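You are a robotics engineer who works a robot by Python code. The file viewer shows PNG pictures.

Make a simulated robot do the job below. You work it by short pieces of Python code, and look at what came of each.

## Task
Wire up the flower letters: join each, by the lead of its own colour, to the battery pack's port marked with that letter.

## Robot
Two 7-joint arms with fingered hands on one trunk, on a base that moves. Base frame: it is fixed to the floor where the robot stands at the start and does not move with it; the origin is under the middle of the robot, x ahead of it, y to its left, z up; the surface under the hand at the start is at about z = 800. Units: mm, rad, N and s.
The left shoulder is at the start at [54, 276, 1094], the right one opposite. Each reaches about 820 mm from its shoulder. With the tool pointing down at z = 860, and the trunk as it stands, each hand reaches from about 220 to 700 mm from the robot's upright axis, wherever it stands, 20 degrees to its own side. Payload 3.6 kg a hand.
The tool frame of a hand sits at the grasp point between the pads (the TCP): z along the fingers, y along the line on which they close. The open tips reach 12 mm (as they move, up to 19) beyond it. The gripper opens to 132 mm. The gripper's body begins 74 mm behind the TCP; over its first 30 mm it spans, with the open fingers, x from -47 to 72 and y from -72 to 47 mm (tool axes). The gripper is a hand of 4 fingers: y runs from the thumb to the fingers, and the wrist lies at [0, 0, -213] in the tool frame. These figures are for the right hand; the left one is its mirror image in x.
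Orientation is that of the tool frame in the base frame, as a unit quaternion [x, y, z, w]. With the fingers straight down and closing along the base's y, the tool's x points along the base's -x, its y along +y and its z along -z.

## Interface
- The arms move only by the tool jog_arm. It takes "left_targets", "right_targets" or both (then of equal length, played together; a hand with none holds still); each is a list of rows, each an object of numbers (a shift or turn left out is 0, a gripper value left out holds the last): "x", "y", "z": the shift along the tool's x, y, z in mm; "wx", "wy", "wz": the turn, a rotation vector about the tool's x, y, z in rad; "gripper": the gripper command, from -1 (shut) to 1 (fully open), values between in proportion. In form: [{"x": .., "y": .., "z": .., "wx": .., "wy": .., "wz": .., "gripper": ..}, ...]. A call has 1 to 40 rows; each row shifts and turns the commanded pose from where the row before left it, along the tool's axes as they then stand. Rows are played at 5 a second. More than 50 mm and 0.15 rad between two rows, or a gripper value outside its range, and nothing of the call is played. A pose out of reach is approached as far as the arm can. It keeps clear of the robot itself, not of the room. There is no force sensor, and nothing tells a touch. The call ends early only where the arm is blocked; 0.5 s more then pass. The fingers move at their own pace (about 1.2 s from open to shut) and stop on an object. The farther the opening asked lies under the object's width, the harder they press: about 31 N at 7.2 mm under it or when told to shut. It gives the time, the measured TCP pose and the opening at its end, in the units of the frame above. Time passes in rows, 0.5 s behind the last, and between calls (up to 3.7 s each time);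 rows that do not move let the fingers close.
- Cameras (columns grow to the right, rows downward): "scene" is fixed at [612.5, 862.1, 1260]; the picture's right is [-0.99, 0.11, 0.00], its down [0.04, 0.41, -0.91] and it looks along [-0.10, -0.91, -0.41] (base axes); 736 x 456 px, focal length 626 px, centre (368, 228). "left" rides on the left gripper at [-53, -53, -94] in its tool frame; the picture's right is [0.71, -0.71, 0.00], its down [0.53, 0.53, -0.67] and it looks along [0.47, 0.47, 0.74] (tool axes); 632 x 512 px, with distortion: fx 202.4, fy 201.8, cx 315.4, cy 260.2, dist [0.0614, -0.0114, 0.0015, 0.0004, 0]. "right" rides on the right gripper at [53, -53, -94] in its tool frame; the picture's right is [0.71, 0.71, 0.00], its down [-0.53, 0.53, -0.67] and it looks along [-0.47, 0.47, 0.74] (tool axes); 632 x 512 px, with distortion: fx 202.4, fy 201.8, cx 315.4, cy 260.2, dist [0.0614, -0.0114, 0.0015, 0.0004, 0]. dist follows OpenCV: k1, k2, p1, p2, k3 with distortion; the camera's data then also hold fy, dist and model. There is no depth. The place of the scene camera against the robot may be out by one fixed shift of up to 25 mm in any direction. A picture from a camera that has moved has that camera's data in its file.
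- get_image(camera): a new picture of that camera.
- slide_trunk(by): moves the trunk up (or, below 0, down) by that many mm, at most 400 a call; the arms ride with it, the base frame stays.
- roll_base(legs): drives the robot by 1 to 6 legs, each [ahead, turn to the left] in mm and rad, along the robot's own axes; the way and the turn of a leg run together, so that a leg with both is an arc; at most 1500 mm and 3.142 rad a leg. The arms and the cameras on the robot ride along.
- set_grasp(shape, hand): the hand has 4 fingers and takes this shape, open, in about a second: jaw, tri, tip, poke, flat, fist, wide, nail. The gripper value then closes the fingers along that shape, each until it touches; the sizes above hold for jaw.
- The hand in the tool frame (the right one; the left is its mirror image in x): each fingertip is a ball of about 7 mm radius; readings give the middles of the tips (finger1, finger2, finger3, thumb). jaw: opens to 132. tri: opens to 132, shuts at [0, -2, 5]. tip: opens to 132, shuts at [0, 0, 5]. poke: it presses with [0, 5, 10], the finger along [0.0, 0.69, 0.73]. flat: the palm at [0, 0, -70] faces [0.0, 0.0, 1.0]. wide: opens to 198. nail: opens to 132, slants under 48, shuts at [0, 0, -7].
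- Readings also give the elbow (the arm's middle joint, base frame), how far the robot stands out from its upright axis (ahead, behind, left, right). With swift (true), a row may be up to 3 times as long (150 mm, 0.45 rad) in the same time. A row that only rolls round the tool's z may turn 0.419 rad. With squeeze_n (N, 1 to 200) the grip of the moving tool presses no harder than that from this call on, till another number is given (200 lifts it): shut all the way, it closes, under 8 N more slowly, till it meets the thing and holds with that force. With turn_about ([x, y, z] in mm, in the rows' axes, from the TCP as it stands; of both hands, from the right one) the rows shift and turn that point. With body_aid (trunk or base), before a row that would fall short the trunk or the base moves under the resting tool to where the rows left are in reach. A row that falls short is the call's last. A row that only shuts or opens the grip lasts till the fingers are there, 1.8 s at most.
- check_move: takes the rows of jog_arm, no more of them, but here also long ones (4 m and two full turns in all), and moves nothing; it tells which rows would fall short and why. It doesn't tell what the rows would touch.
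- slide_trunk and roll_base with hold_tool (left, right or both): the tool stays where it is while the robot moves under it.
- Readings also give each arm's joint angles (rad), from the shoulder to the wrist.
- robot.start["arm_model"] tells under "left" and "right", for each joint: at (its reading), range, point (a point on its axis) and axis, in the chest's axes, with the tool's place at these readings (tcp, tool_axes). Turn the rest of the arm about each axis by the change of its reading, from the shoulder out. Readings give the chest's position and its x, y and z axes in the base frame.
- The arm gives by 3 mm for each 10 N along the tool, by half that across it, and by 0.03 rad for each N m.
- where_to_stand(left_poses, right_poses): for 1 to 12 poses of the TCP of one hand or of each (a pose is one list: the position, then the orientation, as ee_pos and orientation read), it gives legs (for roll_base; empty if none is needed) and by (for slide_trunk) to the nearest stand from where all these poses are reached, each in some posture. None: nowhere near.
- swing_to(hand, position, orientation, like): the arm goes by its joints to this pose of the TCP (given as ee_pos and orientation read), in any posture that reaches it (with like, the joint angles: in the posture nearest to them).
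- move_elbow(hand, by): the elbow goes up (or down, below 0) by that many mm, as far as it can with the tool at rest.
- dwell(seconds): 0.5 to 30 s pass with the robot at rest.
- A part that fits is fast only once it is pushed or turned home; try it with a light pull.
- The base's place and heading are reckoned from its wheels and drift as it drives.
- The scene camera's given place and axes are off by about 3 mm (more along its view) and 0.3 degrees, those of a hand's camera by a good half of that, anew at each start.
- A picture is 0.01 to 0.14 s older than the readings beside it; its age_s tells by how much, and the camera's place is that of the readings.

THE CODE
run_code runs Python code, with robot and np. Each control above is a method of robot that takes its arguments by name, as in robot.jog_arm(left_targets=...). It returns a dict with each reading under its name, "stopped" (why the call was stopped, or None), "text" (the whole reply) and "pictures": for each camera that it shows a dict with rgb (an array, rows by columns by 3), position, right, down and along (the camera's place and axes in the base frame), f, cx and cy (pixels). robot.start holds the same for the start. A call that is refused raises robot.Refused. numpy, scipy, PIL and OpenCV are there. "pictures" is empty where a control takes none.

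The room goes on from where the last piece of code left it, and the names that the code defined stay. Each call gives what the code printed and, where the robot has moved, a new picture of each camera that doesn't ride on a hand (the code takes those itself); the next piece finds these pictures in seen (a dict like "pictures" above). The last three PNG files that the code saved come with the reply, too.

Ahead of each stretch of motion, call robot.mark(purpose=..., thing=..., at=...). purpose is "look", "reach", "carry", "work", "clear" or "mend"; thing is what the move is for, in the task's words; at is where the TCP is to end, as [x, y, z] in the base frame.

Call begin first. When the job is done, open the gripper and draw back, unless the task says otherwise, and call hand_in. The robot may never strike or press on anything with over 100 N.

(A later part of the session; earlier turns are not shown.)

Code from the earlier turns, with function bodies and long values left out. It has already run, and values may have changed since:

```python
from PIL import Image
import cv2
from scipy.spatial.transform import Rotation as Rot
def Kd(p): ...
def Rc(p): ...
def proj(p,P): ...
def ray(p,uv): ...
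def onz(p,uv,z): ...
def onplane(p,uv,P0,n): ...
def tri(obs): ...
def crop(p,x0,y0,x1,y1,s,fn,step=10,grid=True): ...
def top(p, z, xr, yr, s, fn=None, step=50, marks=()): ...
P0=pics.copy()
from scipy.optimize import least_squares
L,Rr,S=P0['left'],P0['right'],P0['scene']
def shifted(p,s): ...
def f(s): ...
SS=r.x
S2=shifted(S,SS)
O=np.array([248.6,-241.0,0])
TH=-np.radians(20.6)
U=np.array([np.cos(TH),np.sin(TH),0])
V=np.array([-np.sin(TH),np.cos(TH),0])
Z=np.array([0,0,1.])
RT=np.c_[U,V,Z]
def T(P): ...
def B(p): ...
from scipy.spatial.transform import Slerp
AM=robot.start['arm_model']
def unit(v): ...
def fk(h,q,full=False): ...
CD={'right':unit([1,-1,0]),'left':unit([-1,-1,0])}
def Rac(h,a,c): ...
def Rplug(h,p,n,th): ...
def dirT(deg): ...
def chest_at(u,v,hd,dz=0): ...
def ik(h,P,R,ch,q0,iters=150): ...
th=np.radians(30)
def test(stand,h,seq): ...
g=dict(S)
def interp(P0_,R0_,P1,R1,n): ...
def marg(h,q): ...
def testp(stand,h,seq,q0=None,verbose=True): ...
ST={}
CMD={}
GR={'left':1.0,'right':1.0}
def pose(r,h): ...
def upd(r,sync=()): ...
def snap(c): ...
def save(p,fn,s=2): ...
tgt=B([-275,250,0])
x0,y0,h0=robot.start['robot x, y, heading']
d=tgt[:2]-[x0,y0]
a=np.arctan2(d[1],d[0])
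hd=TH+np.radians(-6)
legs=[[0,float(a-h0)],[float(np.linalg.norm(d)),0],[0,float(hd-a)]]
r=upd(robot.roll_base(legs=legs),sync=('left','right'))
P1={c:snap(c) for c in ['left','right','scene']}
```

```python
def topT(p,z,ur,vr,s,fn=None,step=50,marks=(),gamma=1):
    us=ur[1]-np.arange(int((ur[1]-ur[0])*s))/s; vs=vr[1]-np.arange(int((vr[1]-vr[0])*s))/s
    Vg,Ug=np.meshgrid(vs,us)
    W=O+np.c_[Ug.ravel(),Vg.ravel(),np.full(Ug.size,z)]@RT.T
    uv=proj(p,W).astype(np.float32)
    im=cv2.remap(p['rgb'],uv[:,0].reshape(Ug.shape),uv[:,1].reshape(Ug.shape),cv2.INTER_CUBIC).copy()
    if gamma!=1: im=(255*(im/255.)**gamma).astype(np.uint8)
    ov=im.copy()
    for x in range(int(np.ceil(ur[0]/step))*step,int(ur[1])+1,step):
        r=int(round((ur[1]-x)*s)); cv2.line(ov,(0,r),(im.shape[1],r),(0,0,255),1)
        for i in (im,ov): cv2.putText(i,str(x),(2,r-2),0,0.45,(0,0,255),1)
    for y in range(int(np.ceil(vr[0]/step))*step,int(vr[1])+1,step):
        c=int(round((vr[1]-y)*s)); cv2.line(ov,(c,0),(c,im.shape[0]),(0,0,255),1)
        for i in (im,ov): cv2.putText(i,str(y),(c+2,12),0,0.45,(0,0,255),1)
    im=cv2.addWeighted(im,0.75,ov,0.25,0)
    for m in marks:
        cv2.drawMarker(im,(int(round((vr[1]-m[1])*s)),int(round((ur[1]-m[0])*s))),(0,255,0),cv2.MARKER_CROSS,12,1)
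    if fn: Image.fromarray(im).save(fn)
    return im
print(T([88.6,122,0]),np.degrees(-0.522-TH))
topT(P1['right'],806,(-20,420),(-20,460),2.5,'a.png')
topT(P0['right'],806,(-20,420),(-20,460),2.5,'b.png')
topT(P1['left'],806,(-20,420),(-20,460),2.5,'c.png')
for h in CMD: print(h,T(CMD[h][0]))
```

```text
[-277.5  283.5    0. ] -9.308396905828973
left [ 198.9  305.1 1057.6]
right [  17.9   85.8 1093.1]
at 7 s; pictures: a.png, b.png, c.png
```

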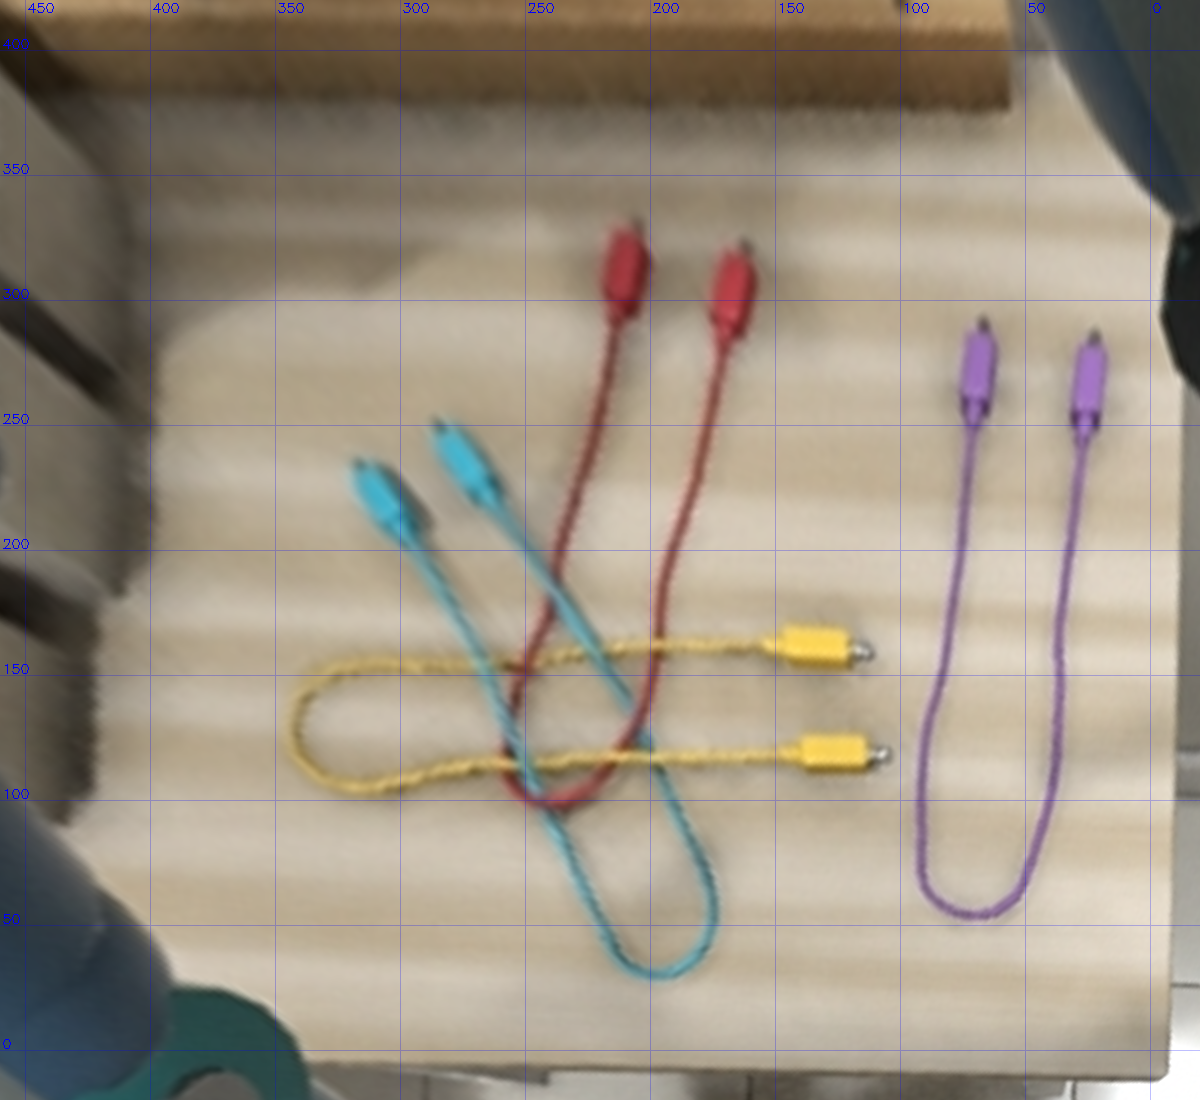

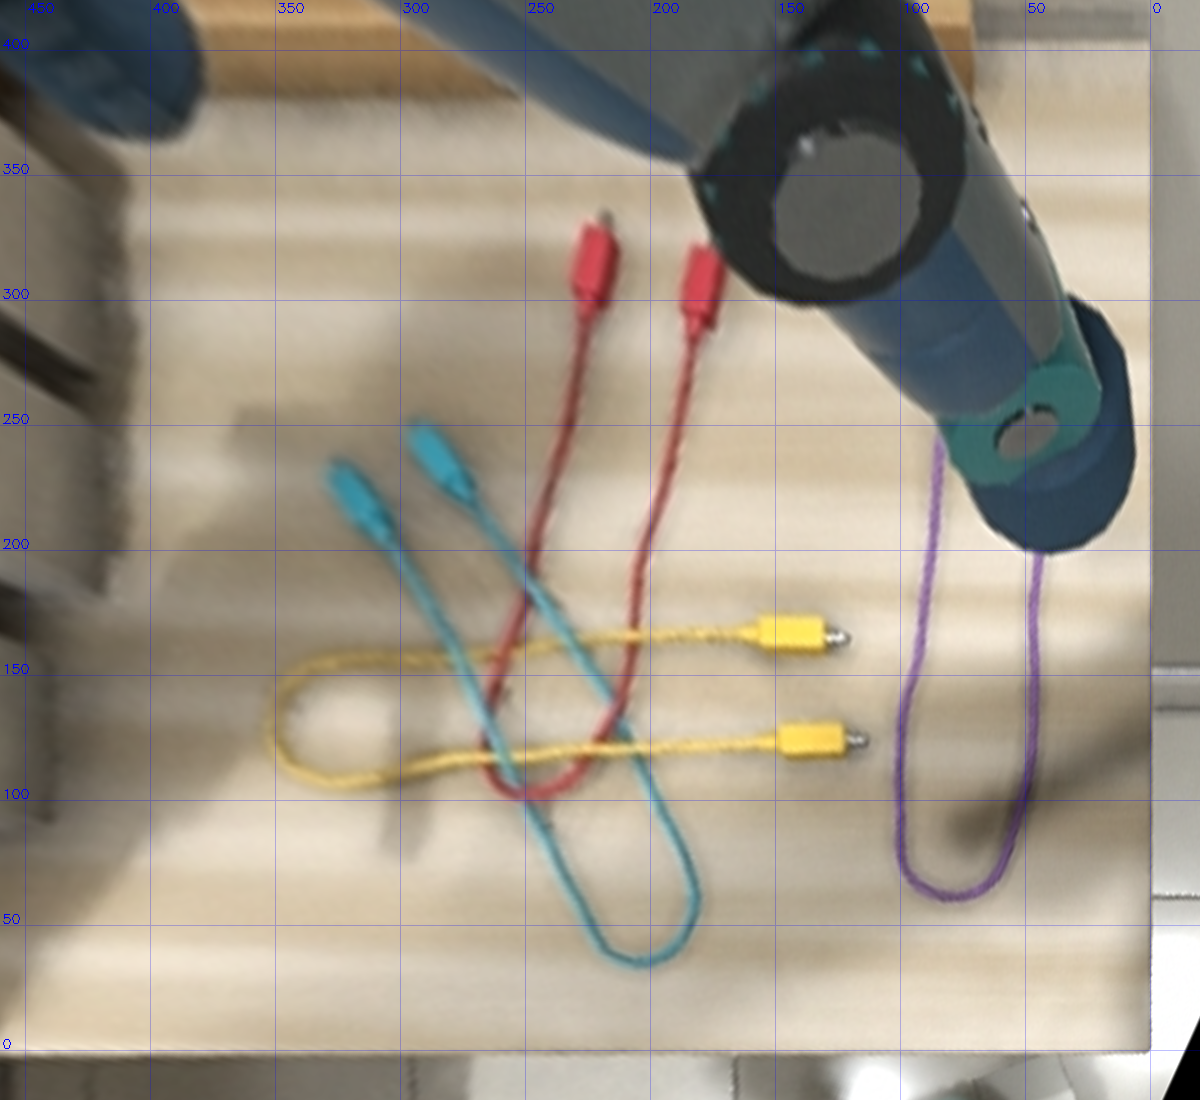

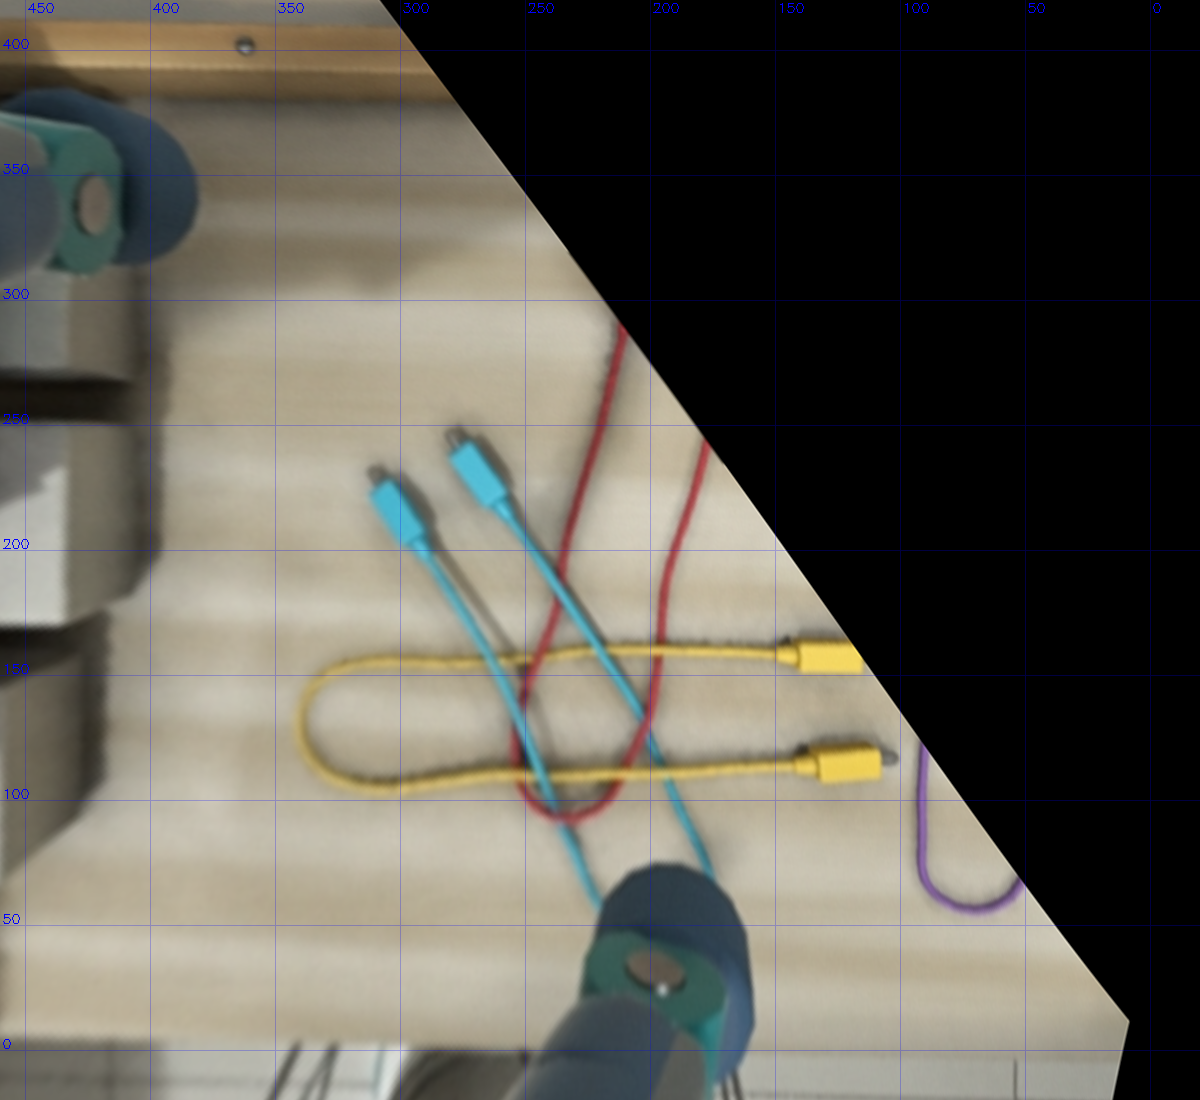

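```python
from scipy.ndimage import gaussian_filter1d
def rigid(a,b):
    a=np.array(a,float);b=np.array(b,float);ca,cb=a.mean(0),b.mean(0);A=a-ca;Bb=b-cb
    an=np.arctan2((A[:,0]*Bb[:,1]-A[:,1]*Bb[:,0]).sum(),(A*Bb).sum()); R2=np.array([[np.cos(an),-np.sin(an)],[np.sin(an),np.cos(an)]])
    t=cb-R2@ca; print('rigid',np.degrees(an),t,np.abs(a@R2.T+t-b).max()); return an,t
O0,RT0,TH0=O.copy(),RT.copy(),TH
def reframe(an,t):
    global O,TH,U,V,RT
    O=B([t[0],t[1],0]); TH=TH+an
    U=np.array([np.cos(TH),np.sin(TH),0]); V=np.array([-np.sin(TH),np.cos(TH),0]); RT=np.c_[U,V,Z]
def old2new(p):
    q=dict(p); M=RT@RT0.T
    q['position']=O+M@(p['position']-O0)
    for k in ('right','down','along'): q[k]=M@p[k]
    return q
reframe(*rigid([(124,136),(166.5,143.5),(35,202),(128,352),(314,222),(307,179.5),(61,79),(0,0)],[(118.5,127),(161.5,134),(30.5,197.5),(128,343),(312,210),(303.5,167),(54,70),(-8,-7)]))
_snap=snap
def snap(c):
    p=_snap(c)
    return old2new(p) if c=='scene' else p
def gcmd(w): return float(np.clip(2*w/132-1,-1,1))
def mkpath(h,wps,vmax=42,wmax=0.135,blend=1.0,n=None,start=None):
    """wps: list of (P,R[,opening]); returns list of (P,R,opening) per row"""
    Pp,Rp=CMD[h] if start is None else start; wp=(GR[h]+1)*66
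    D=[(Pp,Rp,wp)]; tt=[0]
    for w in wps:
        P,R=np.array(w[0],float),w[1]; wn=w[2] if len(w)>2 and w[2] is not None else wp
        vm=w[3] if len(w)>3 else vmax
        L=max(np.linalg.norm(P-Pp)/vm,Rot.from_matrix(R@Rp.T).magnitude()/wmax,1e-3); m=int(np.ceil(L*10))
        for i,(Pi,Ri) in enumerate(interp(Pp,Rp,P,R,m)):
            D.append((Pi,Ri,wp+(wn-wp)*(i+1)/m)); tt.append(tt[-1]+L/m)
        Pp,Rp,wp=P,R,wn
    tt=np.array(tt); Q=Rot.from_matrix([d[1] for d in D]).as_quat()
    for i in range(1,len(Q)):
        if Q[i]@Q[i-1]<0: Q[i]*=-1
    X=np.c_[[d[0] for d in D],Q,[d[2] for d in D]]
    pad=1.0*blend; tot=tt[-1]+2*pad
    N=int(np.ceil(tot)) if n is None else n
    ts=np.linspace(-pad,tt[-1]+pad,N*20+1)
    Xs=np.c_[[np.interp(ts,tt,X[:,k]) for k in range(8)]].T
    if blend>0:
        k=max(1,int(pad/(ts[1]-ts[0]))); ker=np.hanning(2*k+1); ker/=ker.sum()
        Xp=np.r_[np.repeat(Xs[:1],k,0),Xs,np.repeat(Xs[-1:],k,0)]
        Xs=np.c_[[np.convolve(Xp[:,j],ker,'valid') for j in range(8)]].T
    out=[(x[:3],Rot.from_quat(x[3:7]).as_matrix(),x[7]) for x in Xs[20::20]]
    out[-1]=D[-1]
    return out
def rows_of(h,path,start=None):
    Pp,Rp=CMD[h] if start is None else start; rows=[]; last=(GR[h]+1)*66; fin=path[-1][2]
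    for i,(P,R,w) in enumerate(path):
        d=Rp.T@(P-Pp); rv=Rot.from_matrix(Rp.T@R).as_rotvec()
        row=dict(x=float(d[0]),y=float(d[1]),z=float(d[2]),wx=float(rv[0]),wy=float(rv[1]),wz=float(rv[2]))
        if abs(w-last)>=3.05 and (abs(w-fin)>=3.05 or abs(w-fin)<1e-6): row['gripper']=gcmd(w); last=w
        elif i==len(path)-1 and abs(w-last)>0.5: row['gripper']=gcmd(w); last=w
        rows.append(row); Pp,Rp=P,R
    return rows
def report(r,hs):
    for h in hs:
        P,R=pose(r,h); Pc,Rcm=CMD[h]
        print(h,'tcp',T(P),'err',(P-Pc)@RT,'rot',np.array2string(Rot.from_matrix(R@Rcm.T).as_rotvec()@RT*1000,precision=0),'gap',r[h+'_finger_gap'],'q',np.array2string(np.array(r[h+'_joint angles']),precision=2),'el',T(r[h+'_elbow']).round())
def play(paths,check=False,**kw):
    n=max(len(p) for p in paths.values())
    paths={h:list(p)+[p[-1]]*(n-len(p)) for h,p in paths.items()}
    rows={h:rows_of(h,p) for h,p in paths.items()}
    if check:
        r=robot.check_move(**{h+'_targets':rows[h][:40] for h in rows}); print(n,'rows:',r['text']); return r
    for i in range(0,n,40):
        r=upd(robot.jog_arm(**{h+'_targets':rows[h][i:i+40] for h in rows},**kw))
        j=min(n,i+40)-1
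        for h in rows:
            CMD[h]=paths[h][j][:2]
            for x in rows[h][i:i+40]:
                if 'gripper' in x: GR[h]=x['gripper']
        if r.get('stopped'): print(r['text']); break
    report(r,rows); return r
def both(wl,wr,**kw):
    n=max(len(mkpath('left',wl,**kw)),len(mkpath('right',wr,**kw)))
    return {'left':mkpath('left',wl,n=n,**kw),'right':mkpath('right',wr,n=n,**kw)}
def mark(purpose,thing,P): robot.mark(purpose=purpose,thing=thing,at=[float(v) for v in P])
def pinch_off(h,r=18.4): return -CD[h]*r*0.7071+Z*(-76+np.sqrt(87.4**2-(r-39.7)**2))
def at_pinch(h,Pp,R,r=18.4): return np.array(Pp)-R@pinch_off(h,r)
Pb=T(onz(P1['right'],(225.8,224.5),809)); print('Pb',Pb,'Pa',T(onz(P1['right'],(244.5,236),809)))
Rg=Rplug('right',dirT(-3),Z,th)
pre=at_pinch('right',B(Pb+[-25,1,45]),Rg)
pth={'right':mkpath('right',[(pre,Rg,44)])}
play(pth,check=True)
```

```text
rigid -1.2282634438255287 [-7.9 -6. ] 2.278904376130214
Pb [268.9  37.8 809. ] Pa [272.9  81.8 809. ]
21 rows: every row is in reach
right fingertips at the last pose, as now bent (base frame): [[485.0, -356.0, 913.0], [439.0, -335.0, 825.0], [482.0, -242.0, 825.0], [528.0, -263.0, 914.0]]
at 7 s; pictures: scene
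```

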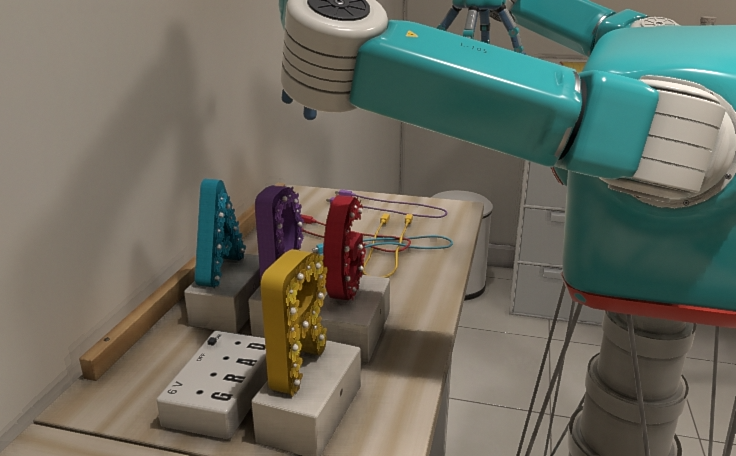

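```python
mark('reach','purple lead',pre)
r=play(pth)
print(r['text'])
p2=snap('right'); save(p2,'a.png'); print(p2['position'],p2['tcp'][1].T@(p2['position']-p2['tcp'][0]))
```

```text
right tcp [243.7  39.9 872.1] err [0.8 1.  2.5] rot [ 1. -1. -4.] gap 43.7 q [ 1.78  0.89 -2.03  2.14  0.28 -1.19 -1.77] el [  -3. -166. 1165.]
time: 12.8
left_ee_pos: [542.6, -25.7, 1057.2]
left_orientation: [0.255, 0.967, 0.001, -0.001]
left_finger_gap: 132.1
left_shape: jaw
left_fingertips: [[-72.8, 0.3, 4.9], [-0.4, 73.5, 4.6], [73.2, 0.3, 4.7], [0.3, -73.1, 4.8]]
left_joint angles: [1.754, 0.67, -0.988, 1.471, -1.379, 1.925, -0.337]
left_elbow: [561.1, 241.7, 1167.3]
right_ee_pos: [480.1, -297.4, 872.1]
right_orientation: [0.709, -0.497, 0.493, -0.087]
right_finger_gap: 43.7
right_shape: jaw
right_fingertips: [[28.7, -0.5, 4.5], [-0.4, 28.6, 4.6], [-28.8, -0.1, 4.9], [-0.9, -29.4, 6.2]]
right_joint angles: [1.782, 0.887, -2.033, 2.138, 0.278, -1.185, -1.768]
right_elbow: [174.8, -397.4, 1164.7]
right joints allow a turn about the tool's z of: [6.109, -1.745]
trunk travel left (down, up): [-350.0, 326.0]
robot x, y, heading: [88.6, 122.0, -0.522]
stands out: [574.0, 260.0, 411.0, 480.0]
chest position: [99.5, 111.8, 1071.4]
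chest axes: [[0.8689, -0.4907, -0.0647], [0.4918, 0.8707, 0.0], [0.0564, -0.0319, 0.9979]]
[ 439.5 -279.6  982.8] [ 52.9 -51.5 -93.6]
at 13 s; pictures: scene, a.png
```

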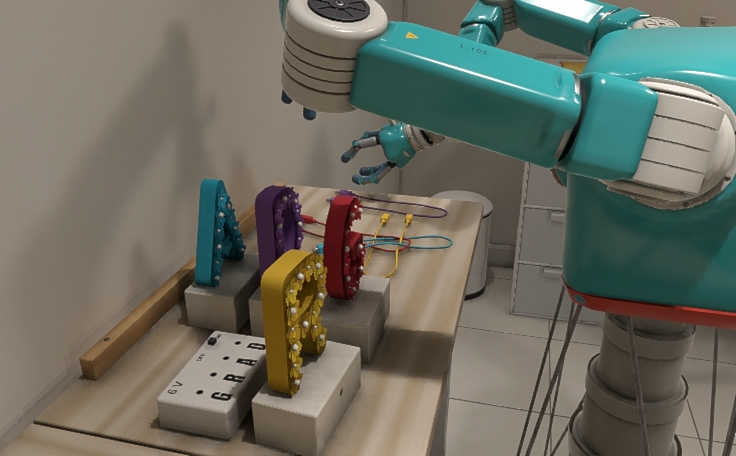

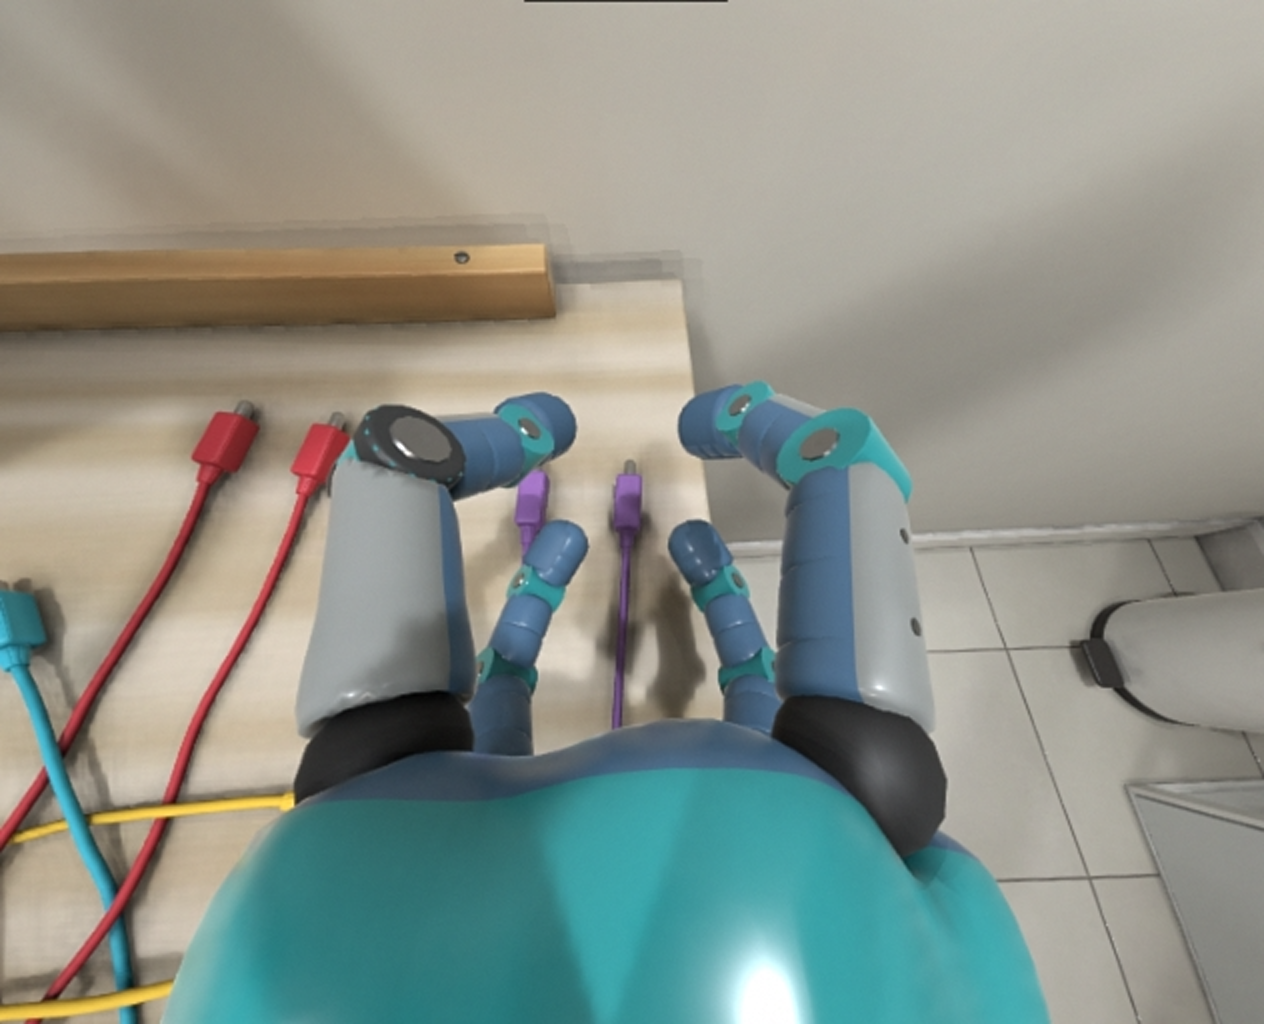

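```python
crop(p2,230,180,400,360,7,'a.png',10)
crop(p2,0,185,190,350,6,'b.png',10)
def toolpt(p,uv,axis,val):
    P,R=p['tcp']; n=R[:,axis]
    return R.T@(onplane(p,uv,P+n*val,n)-P)
# joint discs lie on the side faces of the fingers, about 7 mm off their planes
print('f1 PIP',toolpt(p2,(209,219.5),1,-7),'DIP',toolpt(p2,(264,214),1,-6.5),'tip',toolpt(p2,(275,211),1,0))
print('th PIP',toolpt(p2,(410,221.5),0,7),'DIP',toolpt(p2,(370,202.5),0,6.5))
print('f2 PIP',toolpt(p2,(243,331),0,7),'DIP',toolpt(p2,(260,291),0,6.5))
print('f3 DIP',toolpt(p2,(369,290),1,-6.5))
P,R=p2['tcp']; print(proj(p2,P+p2['tips']@R.T))
```

```text
f1 PIP [-14605.9     -7.   17339.9] DIP [-84.8  -6.5 137.4] tip [-69.9   0.  134.2]
th PIP [  7.  595.8 712. ] DIP [  6.5 122.6 223.2]
f2 PIP [  7.  -31.  -67.7] DIP [  6.5 -29.1 -53.8]
f3 DIP [ 30.6  -6.5 -54.2]
[[351.2 211.2]
 [343.9 266.6]
 [283.8 266. ]
 [274.3 210.5]]
at 13 s; pictures: a.png, b.png
```

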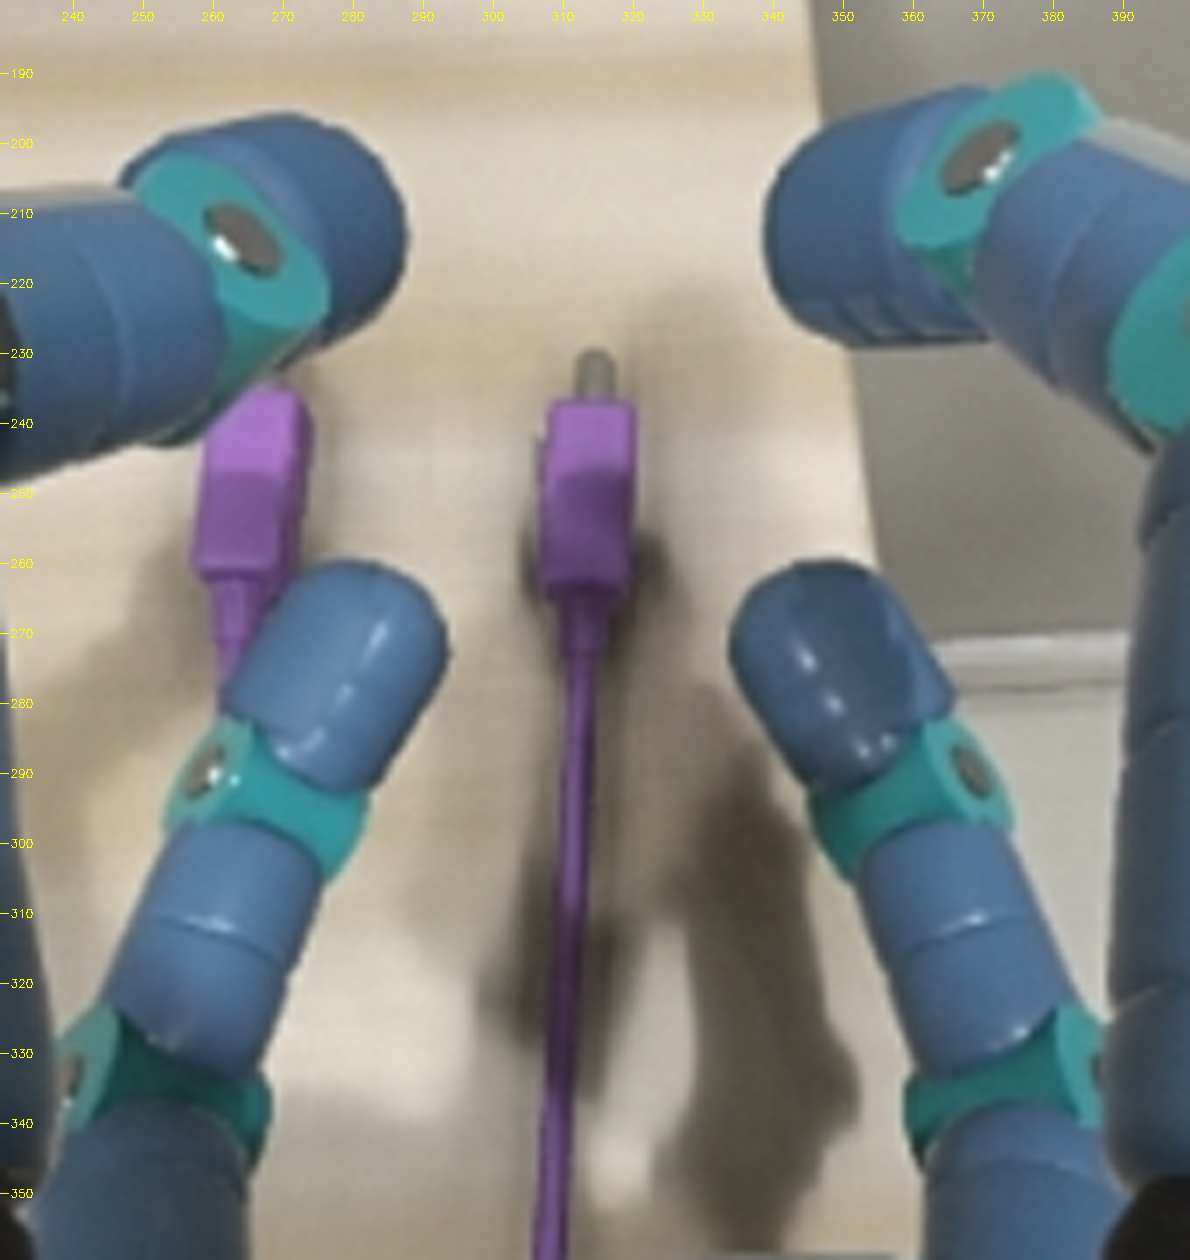

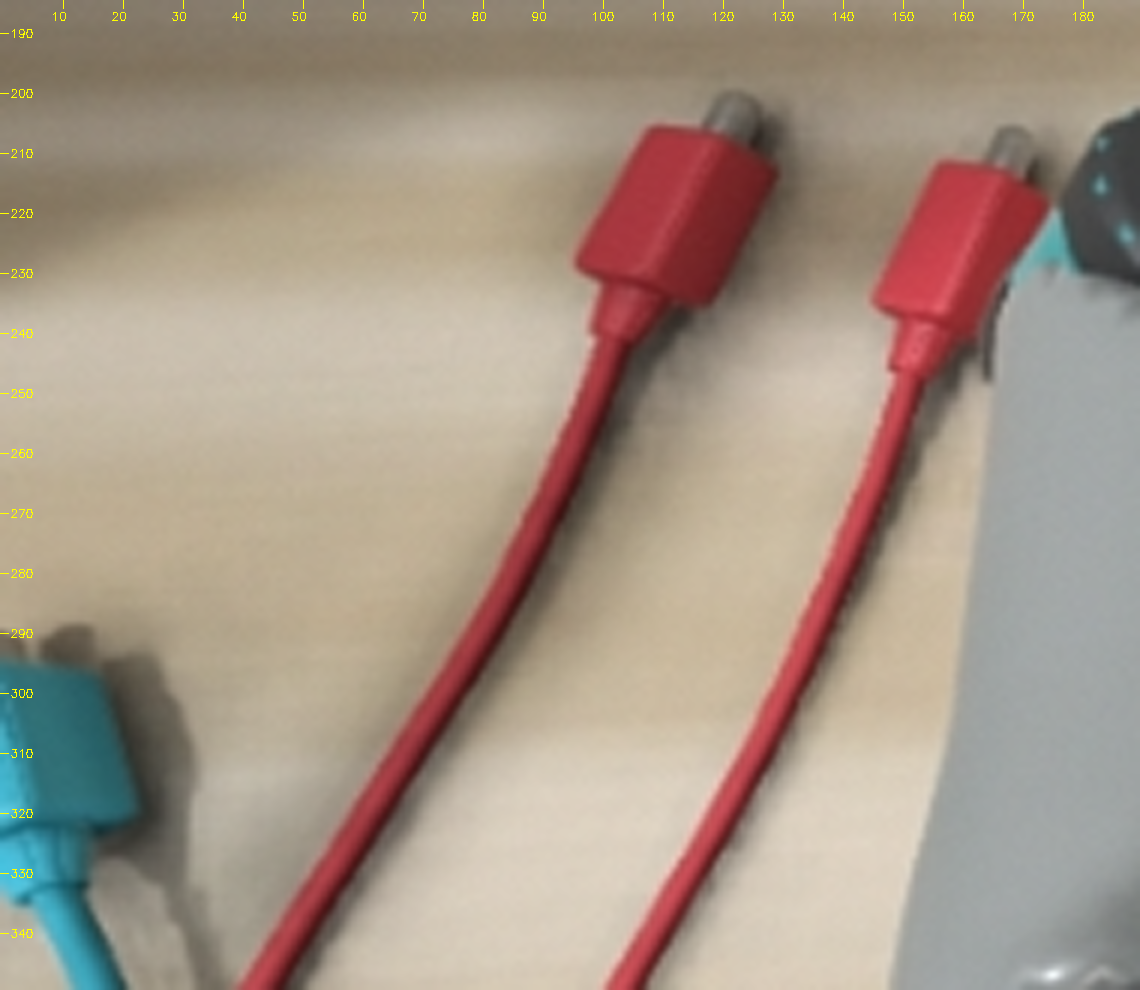

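```python
print('th PIP',toolpt(p2,(209,219.5),0,7),'DIP',toolpt(p2,(264,214),0,6.5))
print('f1 PIP',toolpt(p2,(410,221.5),1,-7),'DIP',toolpt(p2,(370,202.5),1,-6.5))
print('f3 PIP',toolpt(p2,(239.5,333),1,-7),'DIP',toolpt(p2,(259,289.5),1,-6.5))
print('f2 DIP',toolpt(p2,(368,290),0,6.5))
from scipy.spatial import ConvexHull
from scipy.ndimage import map_coordinates
def score(rgb,col):
    f=rgb.astype(float)+1; s=f.sum(2); r,g,b=f[...,0]/s,f[...,1]/s,f[...,2]/s
    return {'purple':(r+b)/2-g+0.3*(b-r),'red':r-g,'teal':(g+b)/2-r,'yellow':(r+g)/2-b}[col]
def boxpts(L,W,H,c=0.8):
    o=[]
    for sx in(-1,1):
        for sy in(-1,1):
            for sz in(-1,1):
                o+= [[sx*(L/2-c),sy*W/2,sz*(H/2-c)],[sx*L/2,sy*(W/2-c),sz*(H/2-c)],[sx*(L/2-c),sy*(W/2-c),sz*H/2]]
    return np.array(o)
def outline(p,col,uv0,rad,frac=0.5,open_px=0):
    x0,y0=int(uv0[0]-rad),int(uv0[1]-rad); x0=max(x0,0); y0=max(y0,0); s=6
    sub=p['rgb'][y0:y0+2*rad,x0:x0+2*rad].astype(np.float32)
    r,g,b=sub[...,0],sub[...,1],sub[...,2]
    sc=score(sub,col).astype(np.float32); big=cv2.resize(sc,None,fx=s,fy=s,interpolation=cv2.INTER_CUBIC)
    cx,cy=int((uv0[0]-x0+.5)*s),int((uv0[1]-y0+.5)*s)
    fg=np.median(big[cy-9:cy+9,cx-9:cx+9]); bg=np.median(big)
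    m=(big>bg+(fg-bg)*frac).astype(np.uint8)
    n,lab=cv2.connectedComponents(m); m=(lab==lab[cy,cx]).astype(np.uint8)
    c=max(cv2.findContours(m,cv2.RETR_EXTERNAL,cv2.CHAIN_APPROX_NONE)[0],key=len)[:,0,:].astype(float)
    return ((c+.5)/s-.5+[x0,y0])[::3]
def sdist(poly,q):
    h=ConvexHull(poly); return (q@h.equations[:,:2].T+h.equations[:,2]).max(1)
def cyl(x0,x1,r0,r1,n=12):
    a=np.linspace(0,2*np.pi,n,endpoint=False)
    return np.r_[np.c_[np.full(n,x0),r0*np.cos(a),r0*np.sin(a)],np.c_[np.full(n,x1),r1*np.cos(a),r1*np.sin(a)]]
def plugR(yaw,pitch=0,roll=0): return RT@Rot.from_euler('ZYX',[yaw,pitch,roll],degrees=True).as_matrix()
def plug_res(p,q,C,R,dims):
    L,W,H=dims
    d1=sdist(proj(p,C+boxpts(L,W,H)@R.T),q); d2=sdist(proj(p,C+cyl(-L/2-8,-L/2,3,4)@R.T),q)
    return np.minimum(d1,d2)
def drawplug(im,p,C,R,dims,x0,y0,s,pin=9):
    L,W,H=dims
    for pts_,c in ((boxpts(L,W,H),(0,255,0)),(cyl(-L/2-8,-L/2,3,4),(0,255,0)),(cyl(L/2,L/2+pin,2.75,2.75),(255,255,0))):
        uv=proj(p,C+pts_@R.T); h=ConvexHull(uv)
        cv2.polylines(im,[(((uv[h.vertices]-[x0,y0]+.5)*s-.5)*16).astype(np.int32)],True,c,1,cv2.LINE_AA,4)
def tile(p,C,R,dims,rad=28,S=336,pin=9):
    c=proj(p,C)[0]; x0=int(np.clip(c[0]-rad,0,p['rgb'].shape[1]-2*rad)); y0=int(np.clip(c[1]-rad,0,p['rgb'].shape[0]-2*rad)); s=S/(2*rad)
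    im=cv2.resize(p['rgb'][y0:y0+2*rad,x0:x0+2*rad],(S,S),interpolation=cv2.INTER_CUBIC).copy(); drawplug(im,p,C,R,dims,x0,y0,s,pin); return im
def near(p,q,C,R,dims,m=1.5):
    return q[plug_res(p,q,C,R,dims)<m]
jobs={'R2':('red',[314,222,808],-8,[p2,P1['right']]),'Pb':('purple',[269,38,808],-3,[p2,P1['right']]),'T1':('teal',[239,284,808],33,[P1['left'],P1['right']]),'Y1':('yellow',[123,134,808],-90,[P1['left'],P1['right']])}
tl=[]
for k,(col,c0,yaw,views) in jobs.items():
    x=np.r_[c0,yaw,26,12.5,15]
    qs0=[outline(p,col,proj(p,B(c0))[0],30) for p in views]
    for it,m in enumerate((4,2.5,1.2,1.0)):
        qs=[near(p,q,B(x[:3]),plugR(x[3]),x[4:],m) for p,q in zip(views,qs0)]
        x=least_squares(lambda x:np.concatenate([plug_res(p,q,B(x[:3]),plugR(x[3]),x[4:]) for p,q in zip(views,qs)]+[0.2*(x[4:]-[26,12.5,15])]),x,loss='soft_l1',f_scale=0.3).x
    print(k,x)
    tl.append(np.vstack([tile(p,B(x[:3]),plugR(x[3]),x[4:]) for p in views]))
Image.fromarray(np.hstack(tl)).save('a.png')
```

```text
th PIP [  7.  -51.4 -39. ] DIP [  6.5 -36.3 -15.8]
f1 PIP [ 49.8  -7.  -38.3] DIP [ 40.9  -6.5 -11.8]
f3 PIP [-50.2  -7.  -37.2] DIP [-42.4  -6.5 -11.2]
f2 DIP [  6.5  40.6 -12.6]
R2 [303.7 220.2 811.2 -11.6  24.3  11.5  10.5]
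Pb [267.4  39.6 803.8  -5.1  26.8  12.1   5.6]
T1 [232.5 279.4 809.5  36.8  26.3  11.5  13.3]
Y1 [122.1 133.2 810.3 -85.8  26.5  11.   11.1]
at 13 s; pictures: a.png
```

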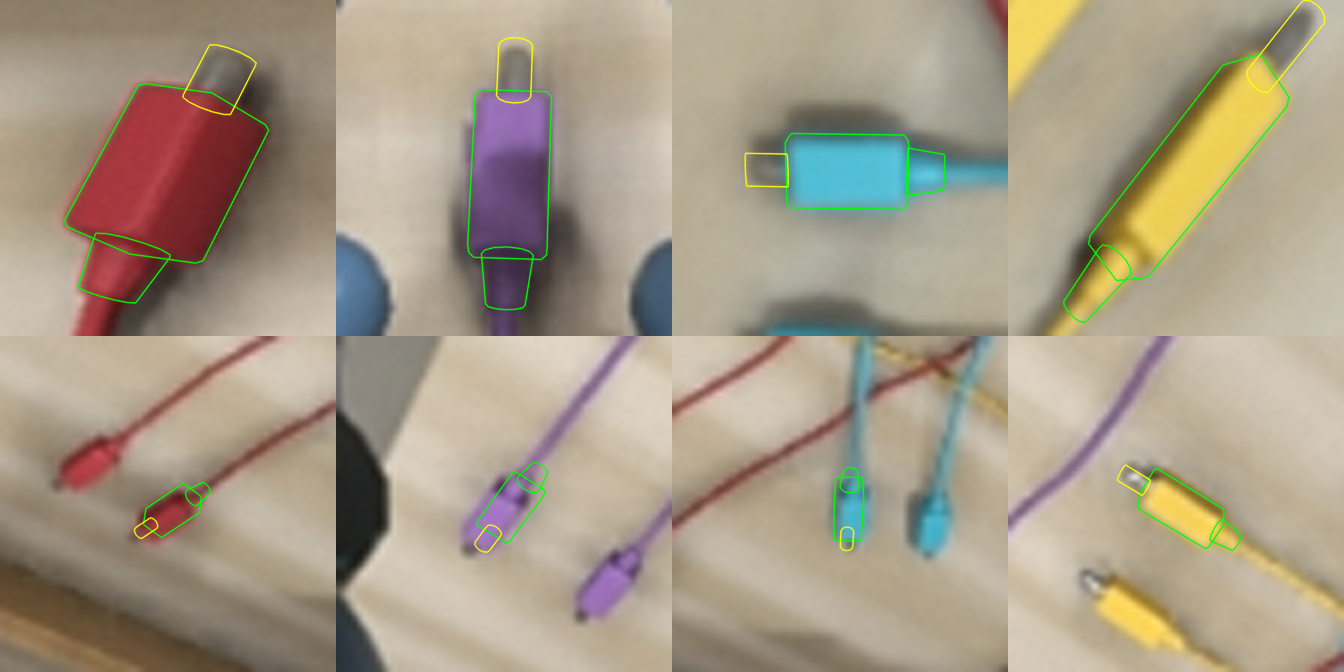

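```python
r=robot.get_image(camera='right'); print(r.keys()); print(r['text'])
p3=snap('right'); print(p3['position'],p2['position'],p3['tcp'][0],p2['tcp'][0])
print(np.abs(p3['rgb'].astype(int)-p2['rgb']).mean())
print(cv2.phaseCorrelate(p2['rgb'][:200,:,1].astype(np.float32),p3['rgb'][:200,:,1].astype(np.float32)))
for p in [P0['right'],P1['right'],p2,p3]:
    P,R=p['tcp'] if 'tcp' in p else pose(robot.start,'right')
    print(R.T@(p['position']-P), np.array2string(Rc(p)@R,precision=4).replace('\n',''))
for p in [P0['left'],P1['left']]:
    P,R=p['tcp'] if 'tcp' in p else pose(robot.start,'left')
    print(R.T@(p['position']-P), np.array2string(Rc(p)@R,precision=4).replace('\n',''))
```

```text
dict_keys(['stopped', 'text', 'taken', 'pictures'])
taken
[ 439.5 -279.6  982.8] [ 439.5 -279.6  982.8] [ 480.1 -297.4  872.1] [ 480.1 -297.4  872.1]
6.334694134032173
((0.013248586979443644, 0.004126570500076809), 0.918762552022934)
[ 53.9 -53.  -92.7] [[ 0.7074  0.7068  0.0018] [-0.525   0.5272 -0.6682] [-0.4733  0.4717  0.744 ]]
[ 53.5 -52.9 -94.2] [[ 0.7066  0.7076  0.0009] [-0.5247  0.525  -0.6701] [-0.4746  0.473   0.7422]]
[ 52.9 -51.5 -93.6] [[ 0.7067  0.7075  0.0013] [-0.5247  0.5256 -0.6697] [-0.4746  0.4726  0.7425]]
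[ 52.9 -51.5 -93.6] [[ 0.7067  0.7075  0.0013] [-0.5247  0.5256 -0.6697] [-0.4746  0.4726  0.7425]]
[-53.1 -53.8 -94. ] [[ 0.7058 -0.7084  0.0029] [ 0.5295  0.5246 -0.6666] [ 0.4707  0.4721  0.7454]]
[-53.8 -54.7 -94.9] [[ 0.7054 -0.7088  0.0007] [ 0.5284  0.5252 -0.667 ] [ 0.4724  0.471   0.7451]]
at 13 s; pictures: none, as the robot has not moved
```

```python
MOUNT={'right':(np.array([53.3,-52.7,-93.7]),np.array([[0.7069,0.7073,0.0013],[-0.5248,0.526,-0.6693],[-0.4742,0.4724,0.7429]])),
       'left':(np.array([-53.3,-53.7,-94.2]),np.array([[0.7056,-0.7086,0.0018],[0.529,0.5249,-0.6668],[0.4715,0.4716,0.7452]]))}
for h in MOUNT: MOUNT[h]=(MOUNT[h][0],Rot.from_matrix(MOUNT[h][1]).as_matrix())
def look(h,n=4):
    ps=[snap(h) for _ in range(n)]; p=ps[-1]
    p['rgb']=np.mean([q['rgb'] for q in ps],0).round().astype(np.uint8)
    if h!='scene':
        P,R=p['tcp']; m,M=MOUNT[h]
        Rcam=Rot.from_matrix([M.T@Rc(p)]).as_matrix()[0].T
        Rm=Rot.from_matrix([R,Rcam]).mean().as_matrix()
        Pm=(P+(p['position']-Rm@m))/2
        p['tcp']=(Pm,Rm); p['position']=Pm+Rm@m; p['right'],p['down'],p['along']=M@Rm.T; p['cmd']=CMD[h]
    return p
def pinch_off(h,r=18.4): return -CD[h]*r*0.7071+Z*5.0
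DIM=np.array([26,12,12.])
def fit_lying(p,col,c0,yaw,z,fn=None,frac=0.5,rad=30):
    q0=outline(p,col,proj(p,B([c0[0],c0[1],z]))[0],rad,frac); x=np.array([c0[0],c0[1],yaw],float)
    for m in (4,2.5,1.2,1.0):
        q=near(p,q0,B([x[0],x[1],z]),plugR(x[2]),DIM,m)
        x=least_squares(lambda x:plug_res(p,q,B([x[0],x[1],z]),plugR(x[2]),DIM),x,loss='soft_l1',f_scale=0.3).x
    if fn: Image.fromarray(tile(p,B([x[0],x[1],z]),plugR(x[2]),DIM,rad=rad,S=600)).save(fn)
    return x
p2=look('right')
for z in (806,810): print(z,fit_lying(p2,'purple',[267,39.6],-5,z,'a.png'))
xb=fit_lying(p2,'purple',[267,39.6],-5,810)
th=np.radians(33)
Rg=Rplug('right',dirT(xb[2]),Z,th)
tipP=B([xb[0],xb[1],814])-dirT(xb[2])*9
Pg=at_pinch('right',tipP,Rg,24)
mark('reach','purple lead',Pg)
r=play({'right':mkpath('right',[(Pg+Z*18,Rg,34),(Pg,Rg,34,12)],vmax=20)})
print(r['right_fingertips'])
p3=look('right'); crop(p3,250,190,380,330,8,'b.png',10)
```

```text
806 [266.   39.9  -5. ]
810 [264.2  39.9  -4.9]
right tcp [262.2  41.8 831.9] err [1.9 1.5 0.9] rot [0. 1. 0.] gap 33.1 q [ 1.72  0.81 -2.03  2.    0.31 -1.13 -1.77] el [  12. -149. 1139.]
[[23.1, -0.2, 6.4], [-0.1, 23.2, 6.4], [-23.4, -0.4, 6.3], [0.5, -24.1, 5.4]]
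at 14 s; pictures: scene, a.png, b.png
```

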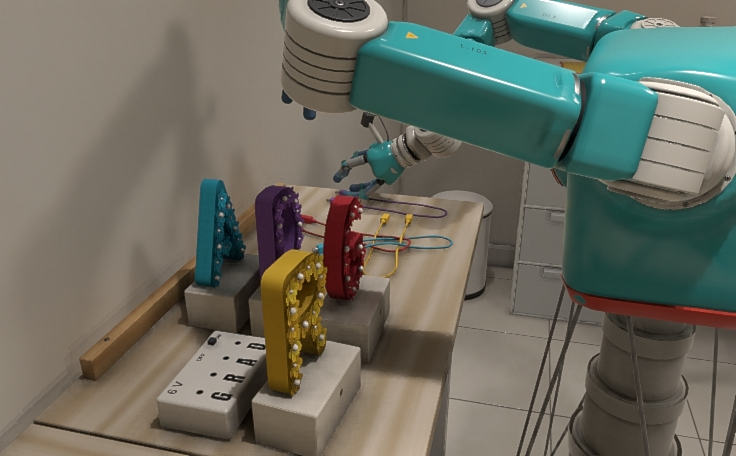

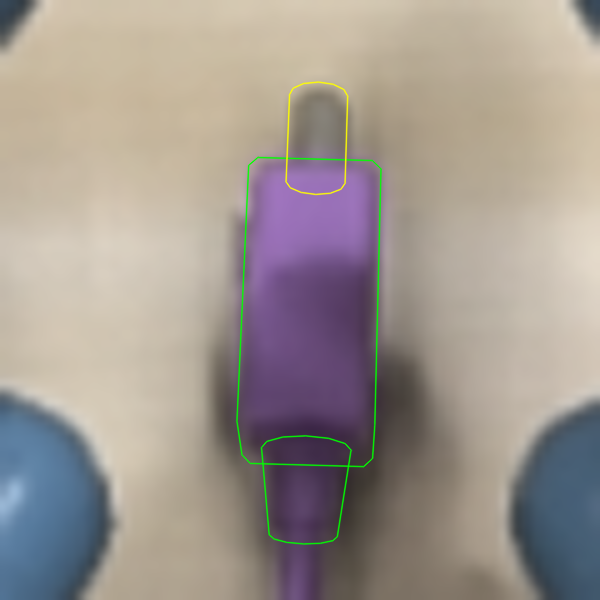

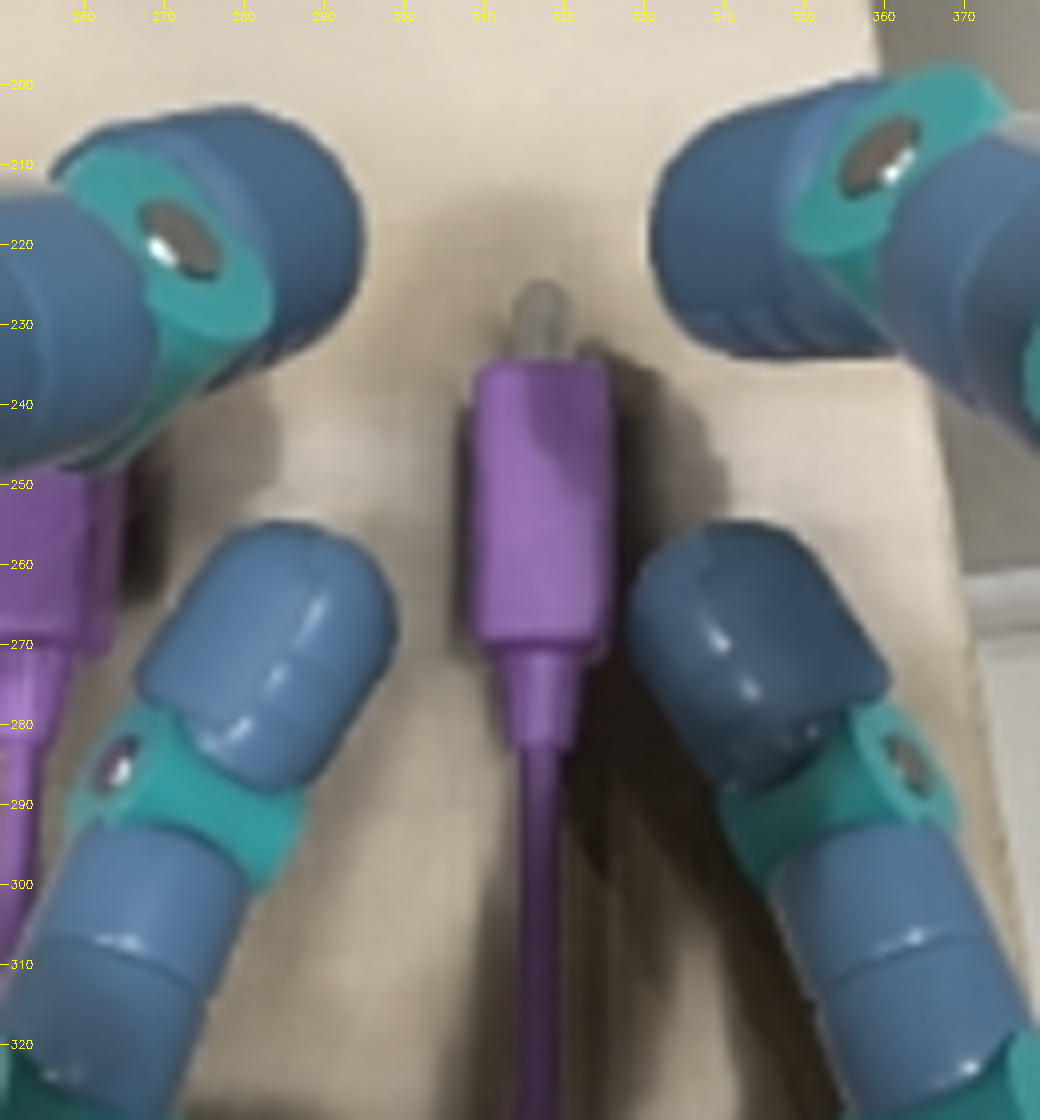

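```python
save(p3,'a.png')
# top face corners of the plug in the two close pictures, its centre in the far one
for z in (812,814,816,818):
    o=[]
    for p,fr,re,le,ri in ((p2,(314.3,236.7),(313.2,263.3),(307.3,250),(320.3,250)),(p3,(317.3,234.4),(317.0,269.7),(308.8,252),(325.8,252))):
        a,b,c,d=[T(onz(p,uv,z)) for uv in (fr,re,le,ri)]
        o.append((a[:2],b[:2],round(np.linalg.norm(a-b),1),round(np.linalg.norm(c-d),1)))
    print(z,o)
P,R=p3['tcp']; tw=P+p3['tips']@R.T; print(T(tw),proj(p3,tw))
crop(P1['right'],205,200,305,290,10,'b.png',10)
crop(p2,200,110,370,180,7,'c.png',10)
```

```text
812 [(array([278.3,  38.5]), array([252.6,  40.9]), np.float64(25.8), np.float64(11.8)), (array([278.7,  38.9]), array([253.3,  41.3]), np.float64(25.6), np.float64(11.7))]
814 [(array([277.4,  38.6]), array([252. ,  40.9]), np.float64(25.5), np.float64(11.6)), (array([277.9,  39. ]), array([252.8,  41.4]), np.float64(25.2), np.float64(11.6))]
816 [(array([276.5,  38.6]), array([251.4,  40.9]), np.float64(25.2), np.float64(11.5)), (array([277.1,  39.1]), array([252.4,  41.4]), np.float64(24.8), np.float64(11.4))]
818 [(array([275.6,  38.6]), array([250.7,  40.9]), np.float64(24.9), np.float64(11.4)), (array([276.3,  39.2]), array([252. ,  41.5]), np.float64(24.5), np.float64(11.2))]
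[[274.9  24.6 842.1]
 [257.   26.  814.5]
 [259.9  59.  814.7]
 [277.4  57.4 843.4]] [[343.9 218.2]
 [339.4 261.6]
 [289.8 261.4]
 [284.7 217.7]]
at 14 s; pictures: a.png, b.png, c.png
```

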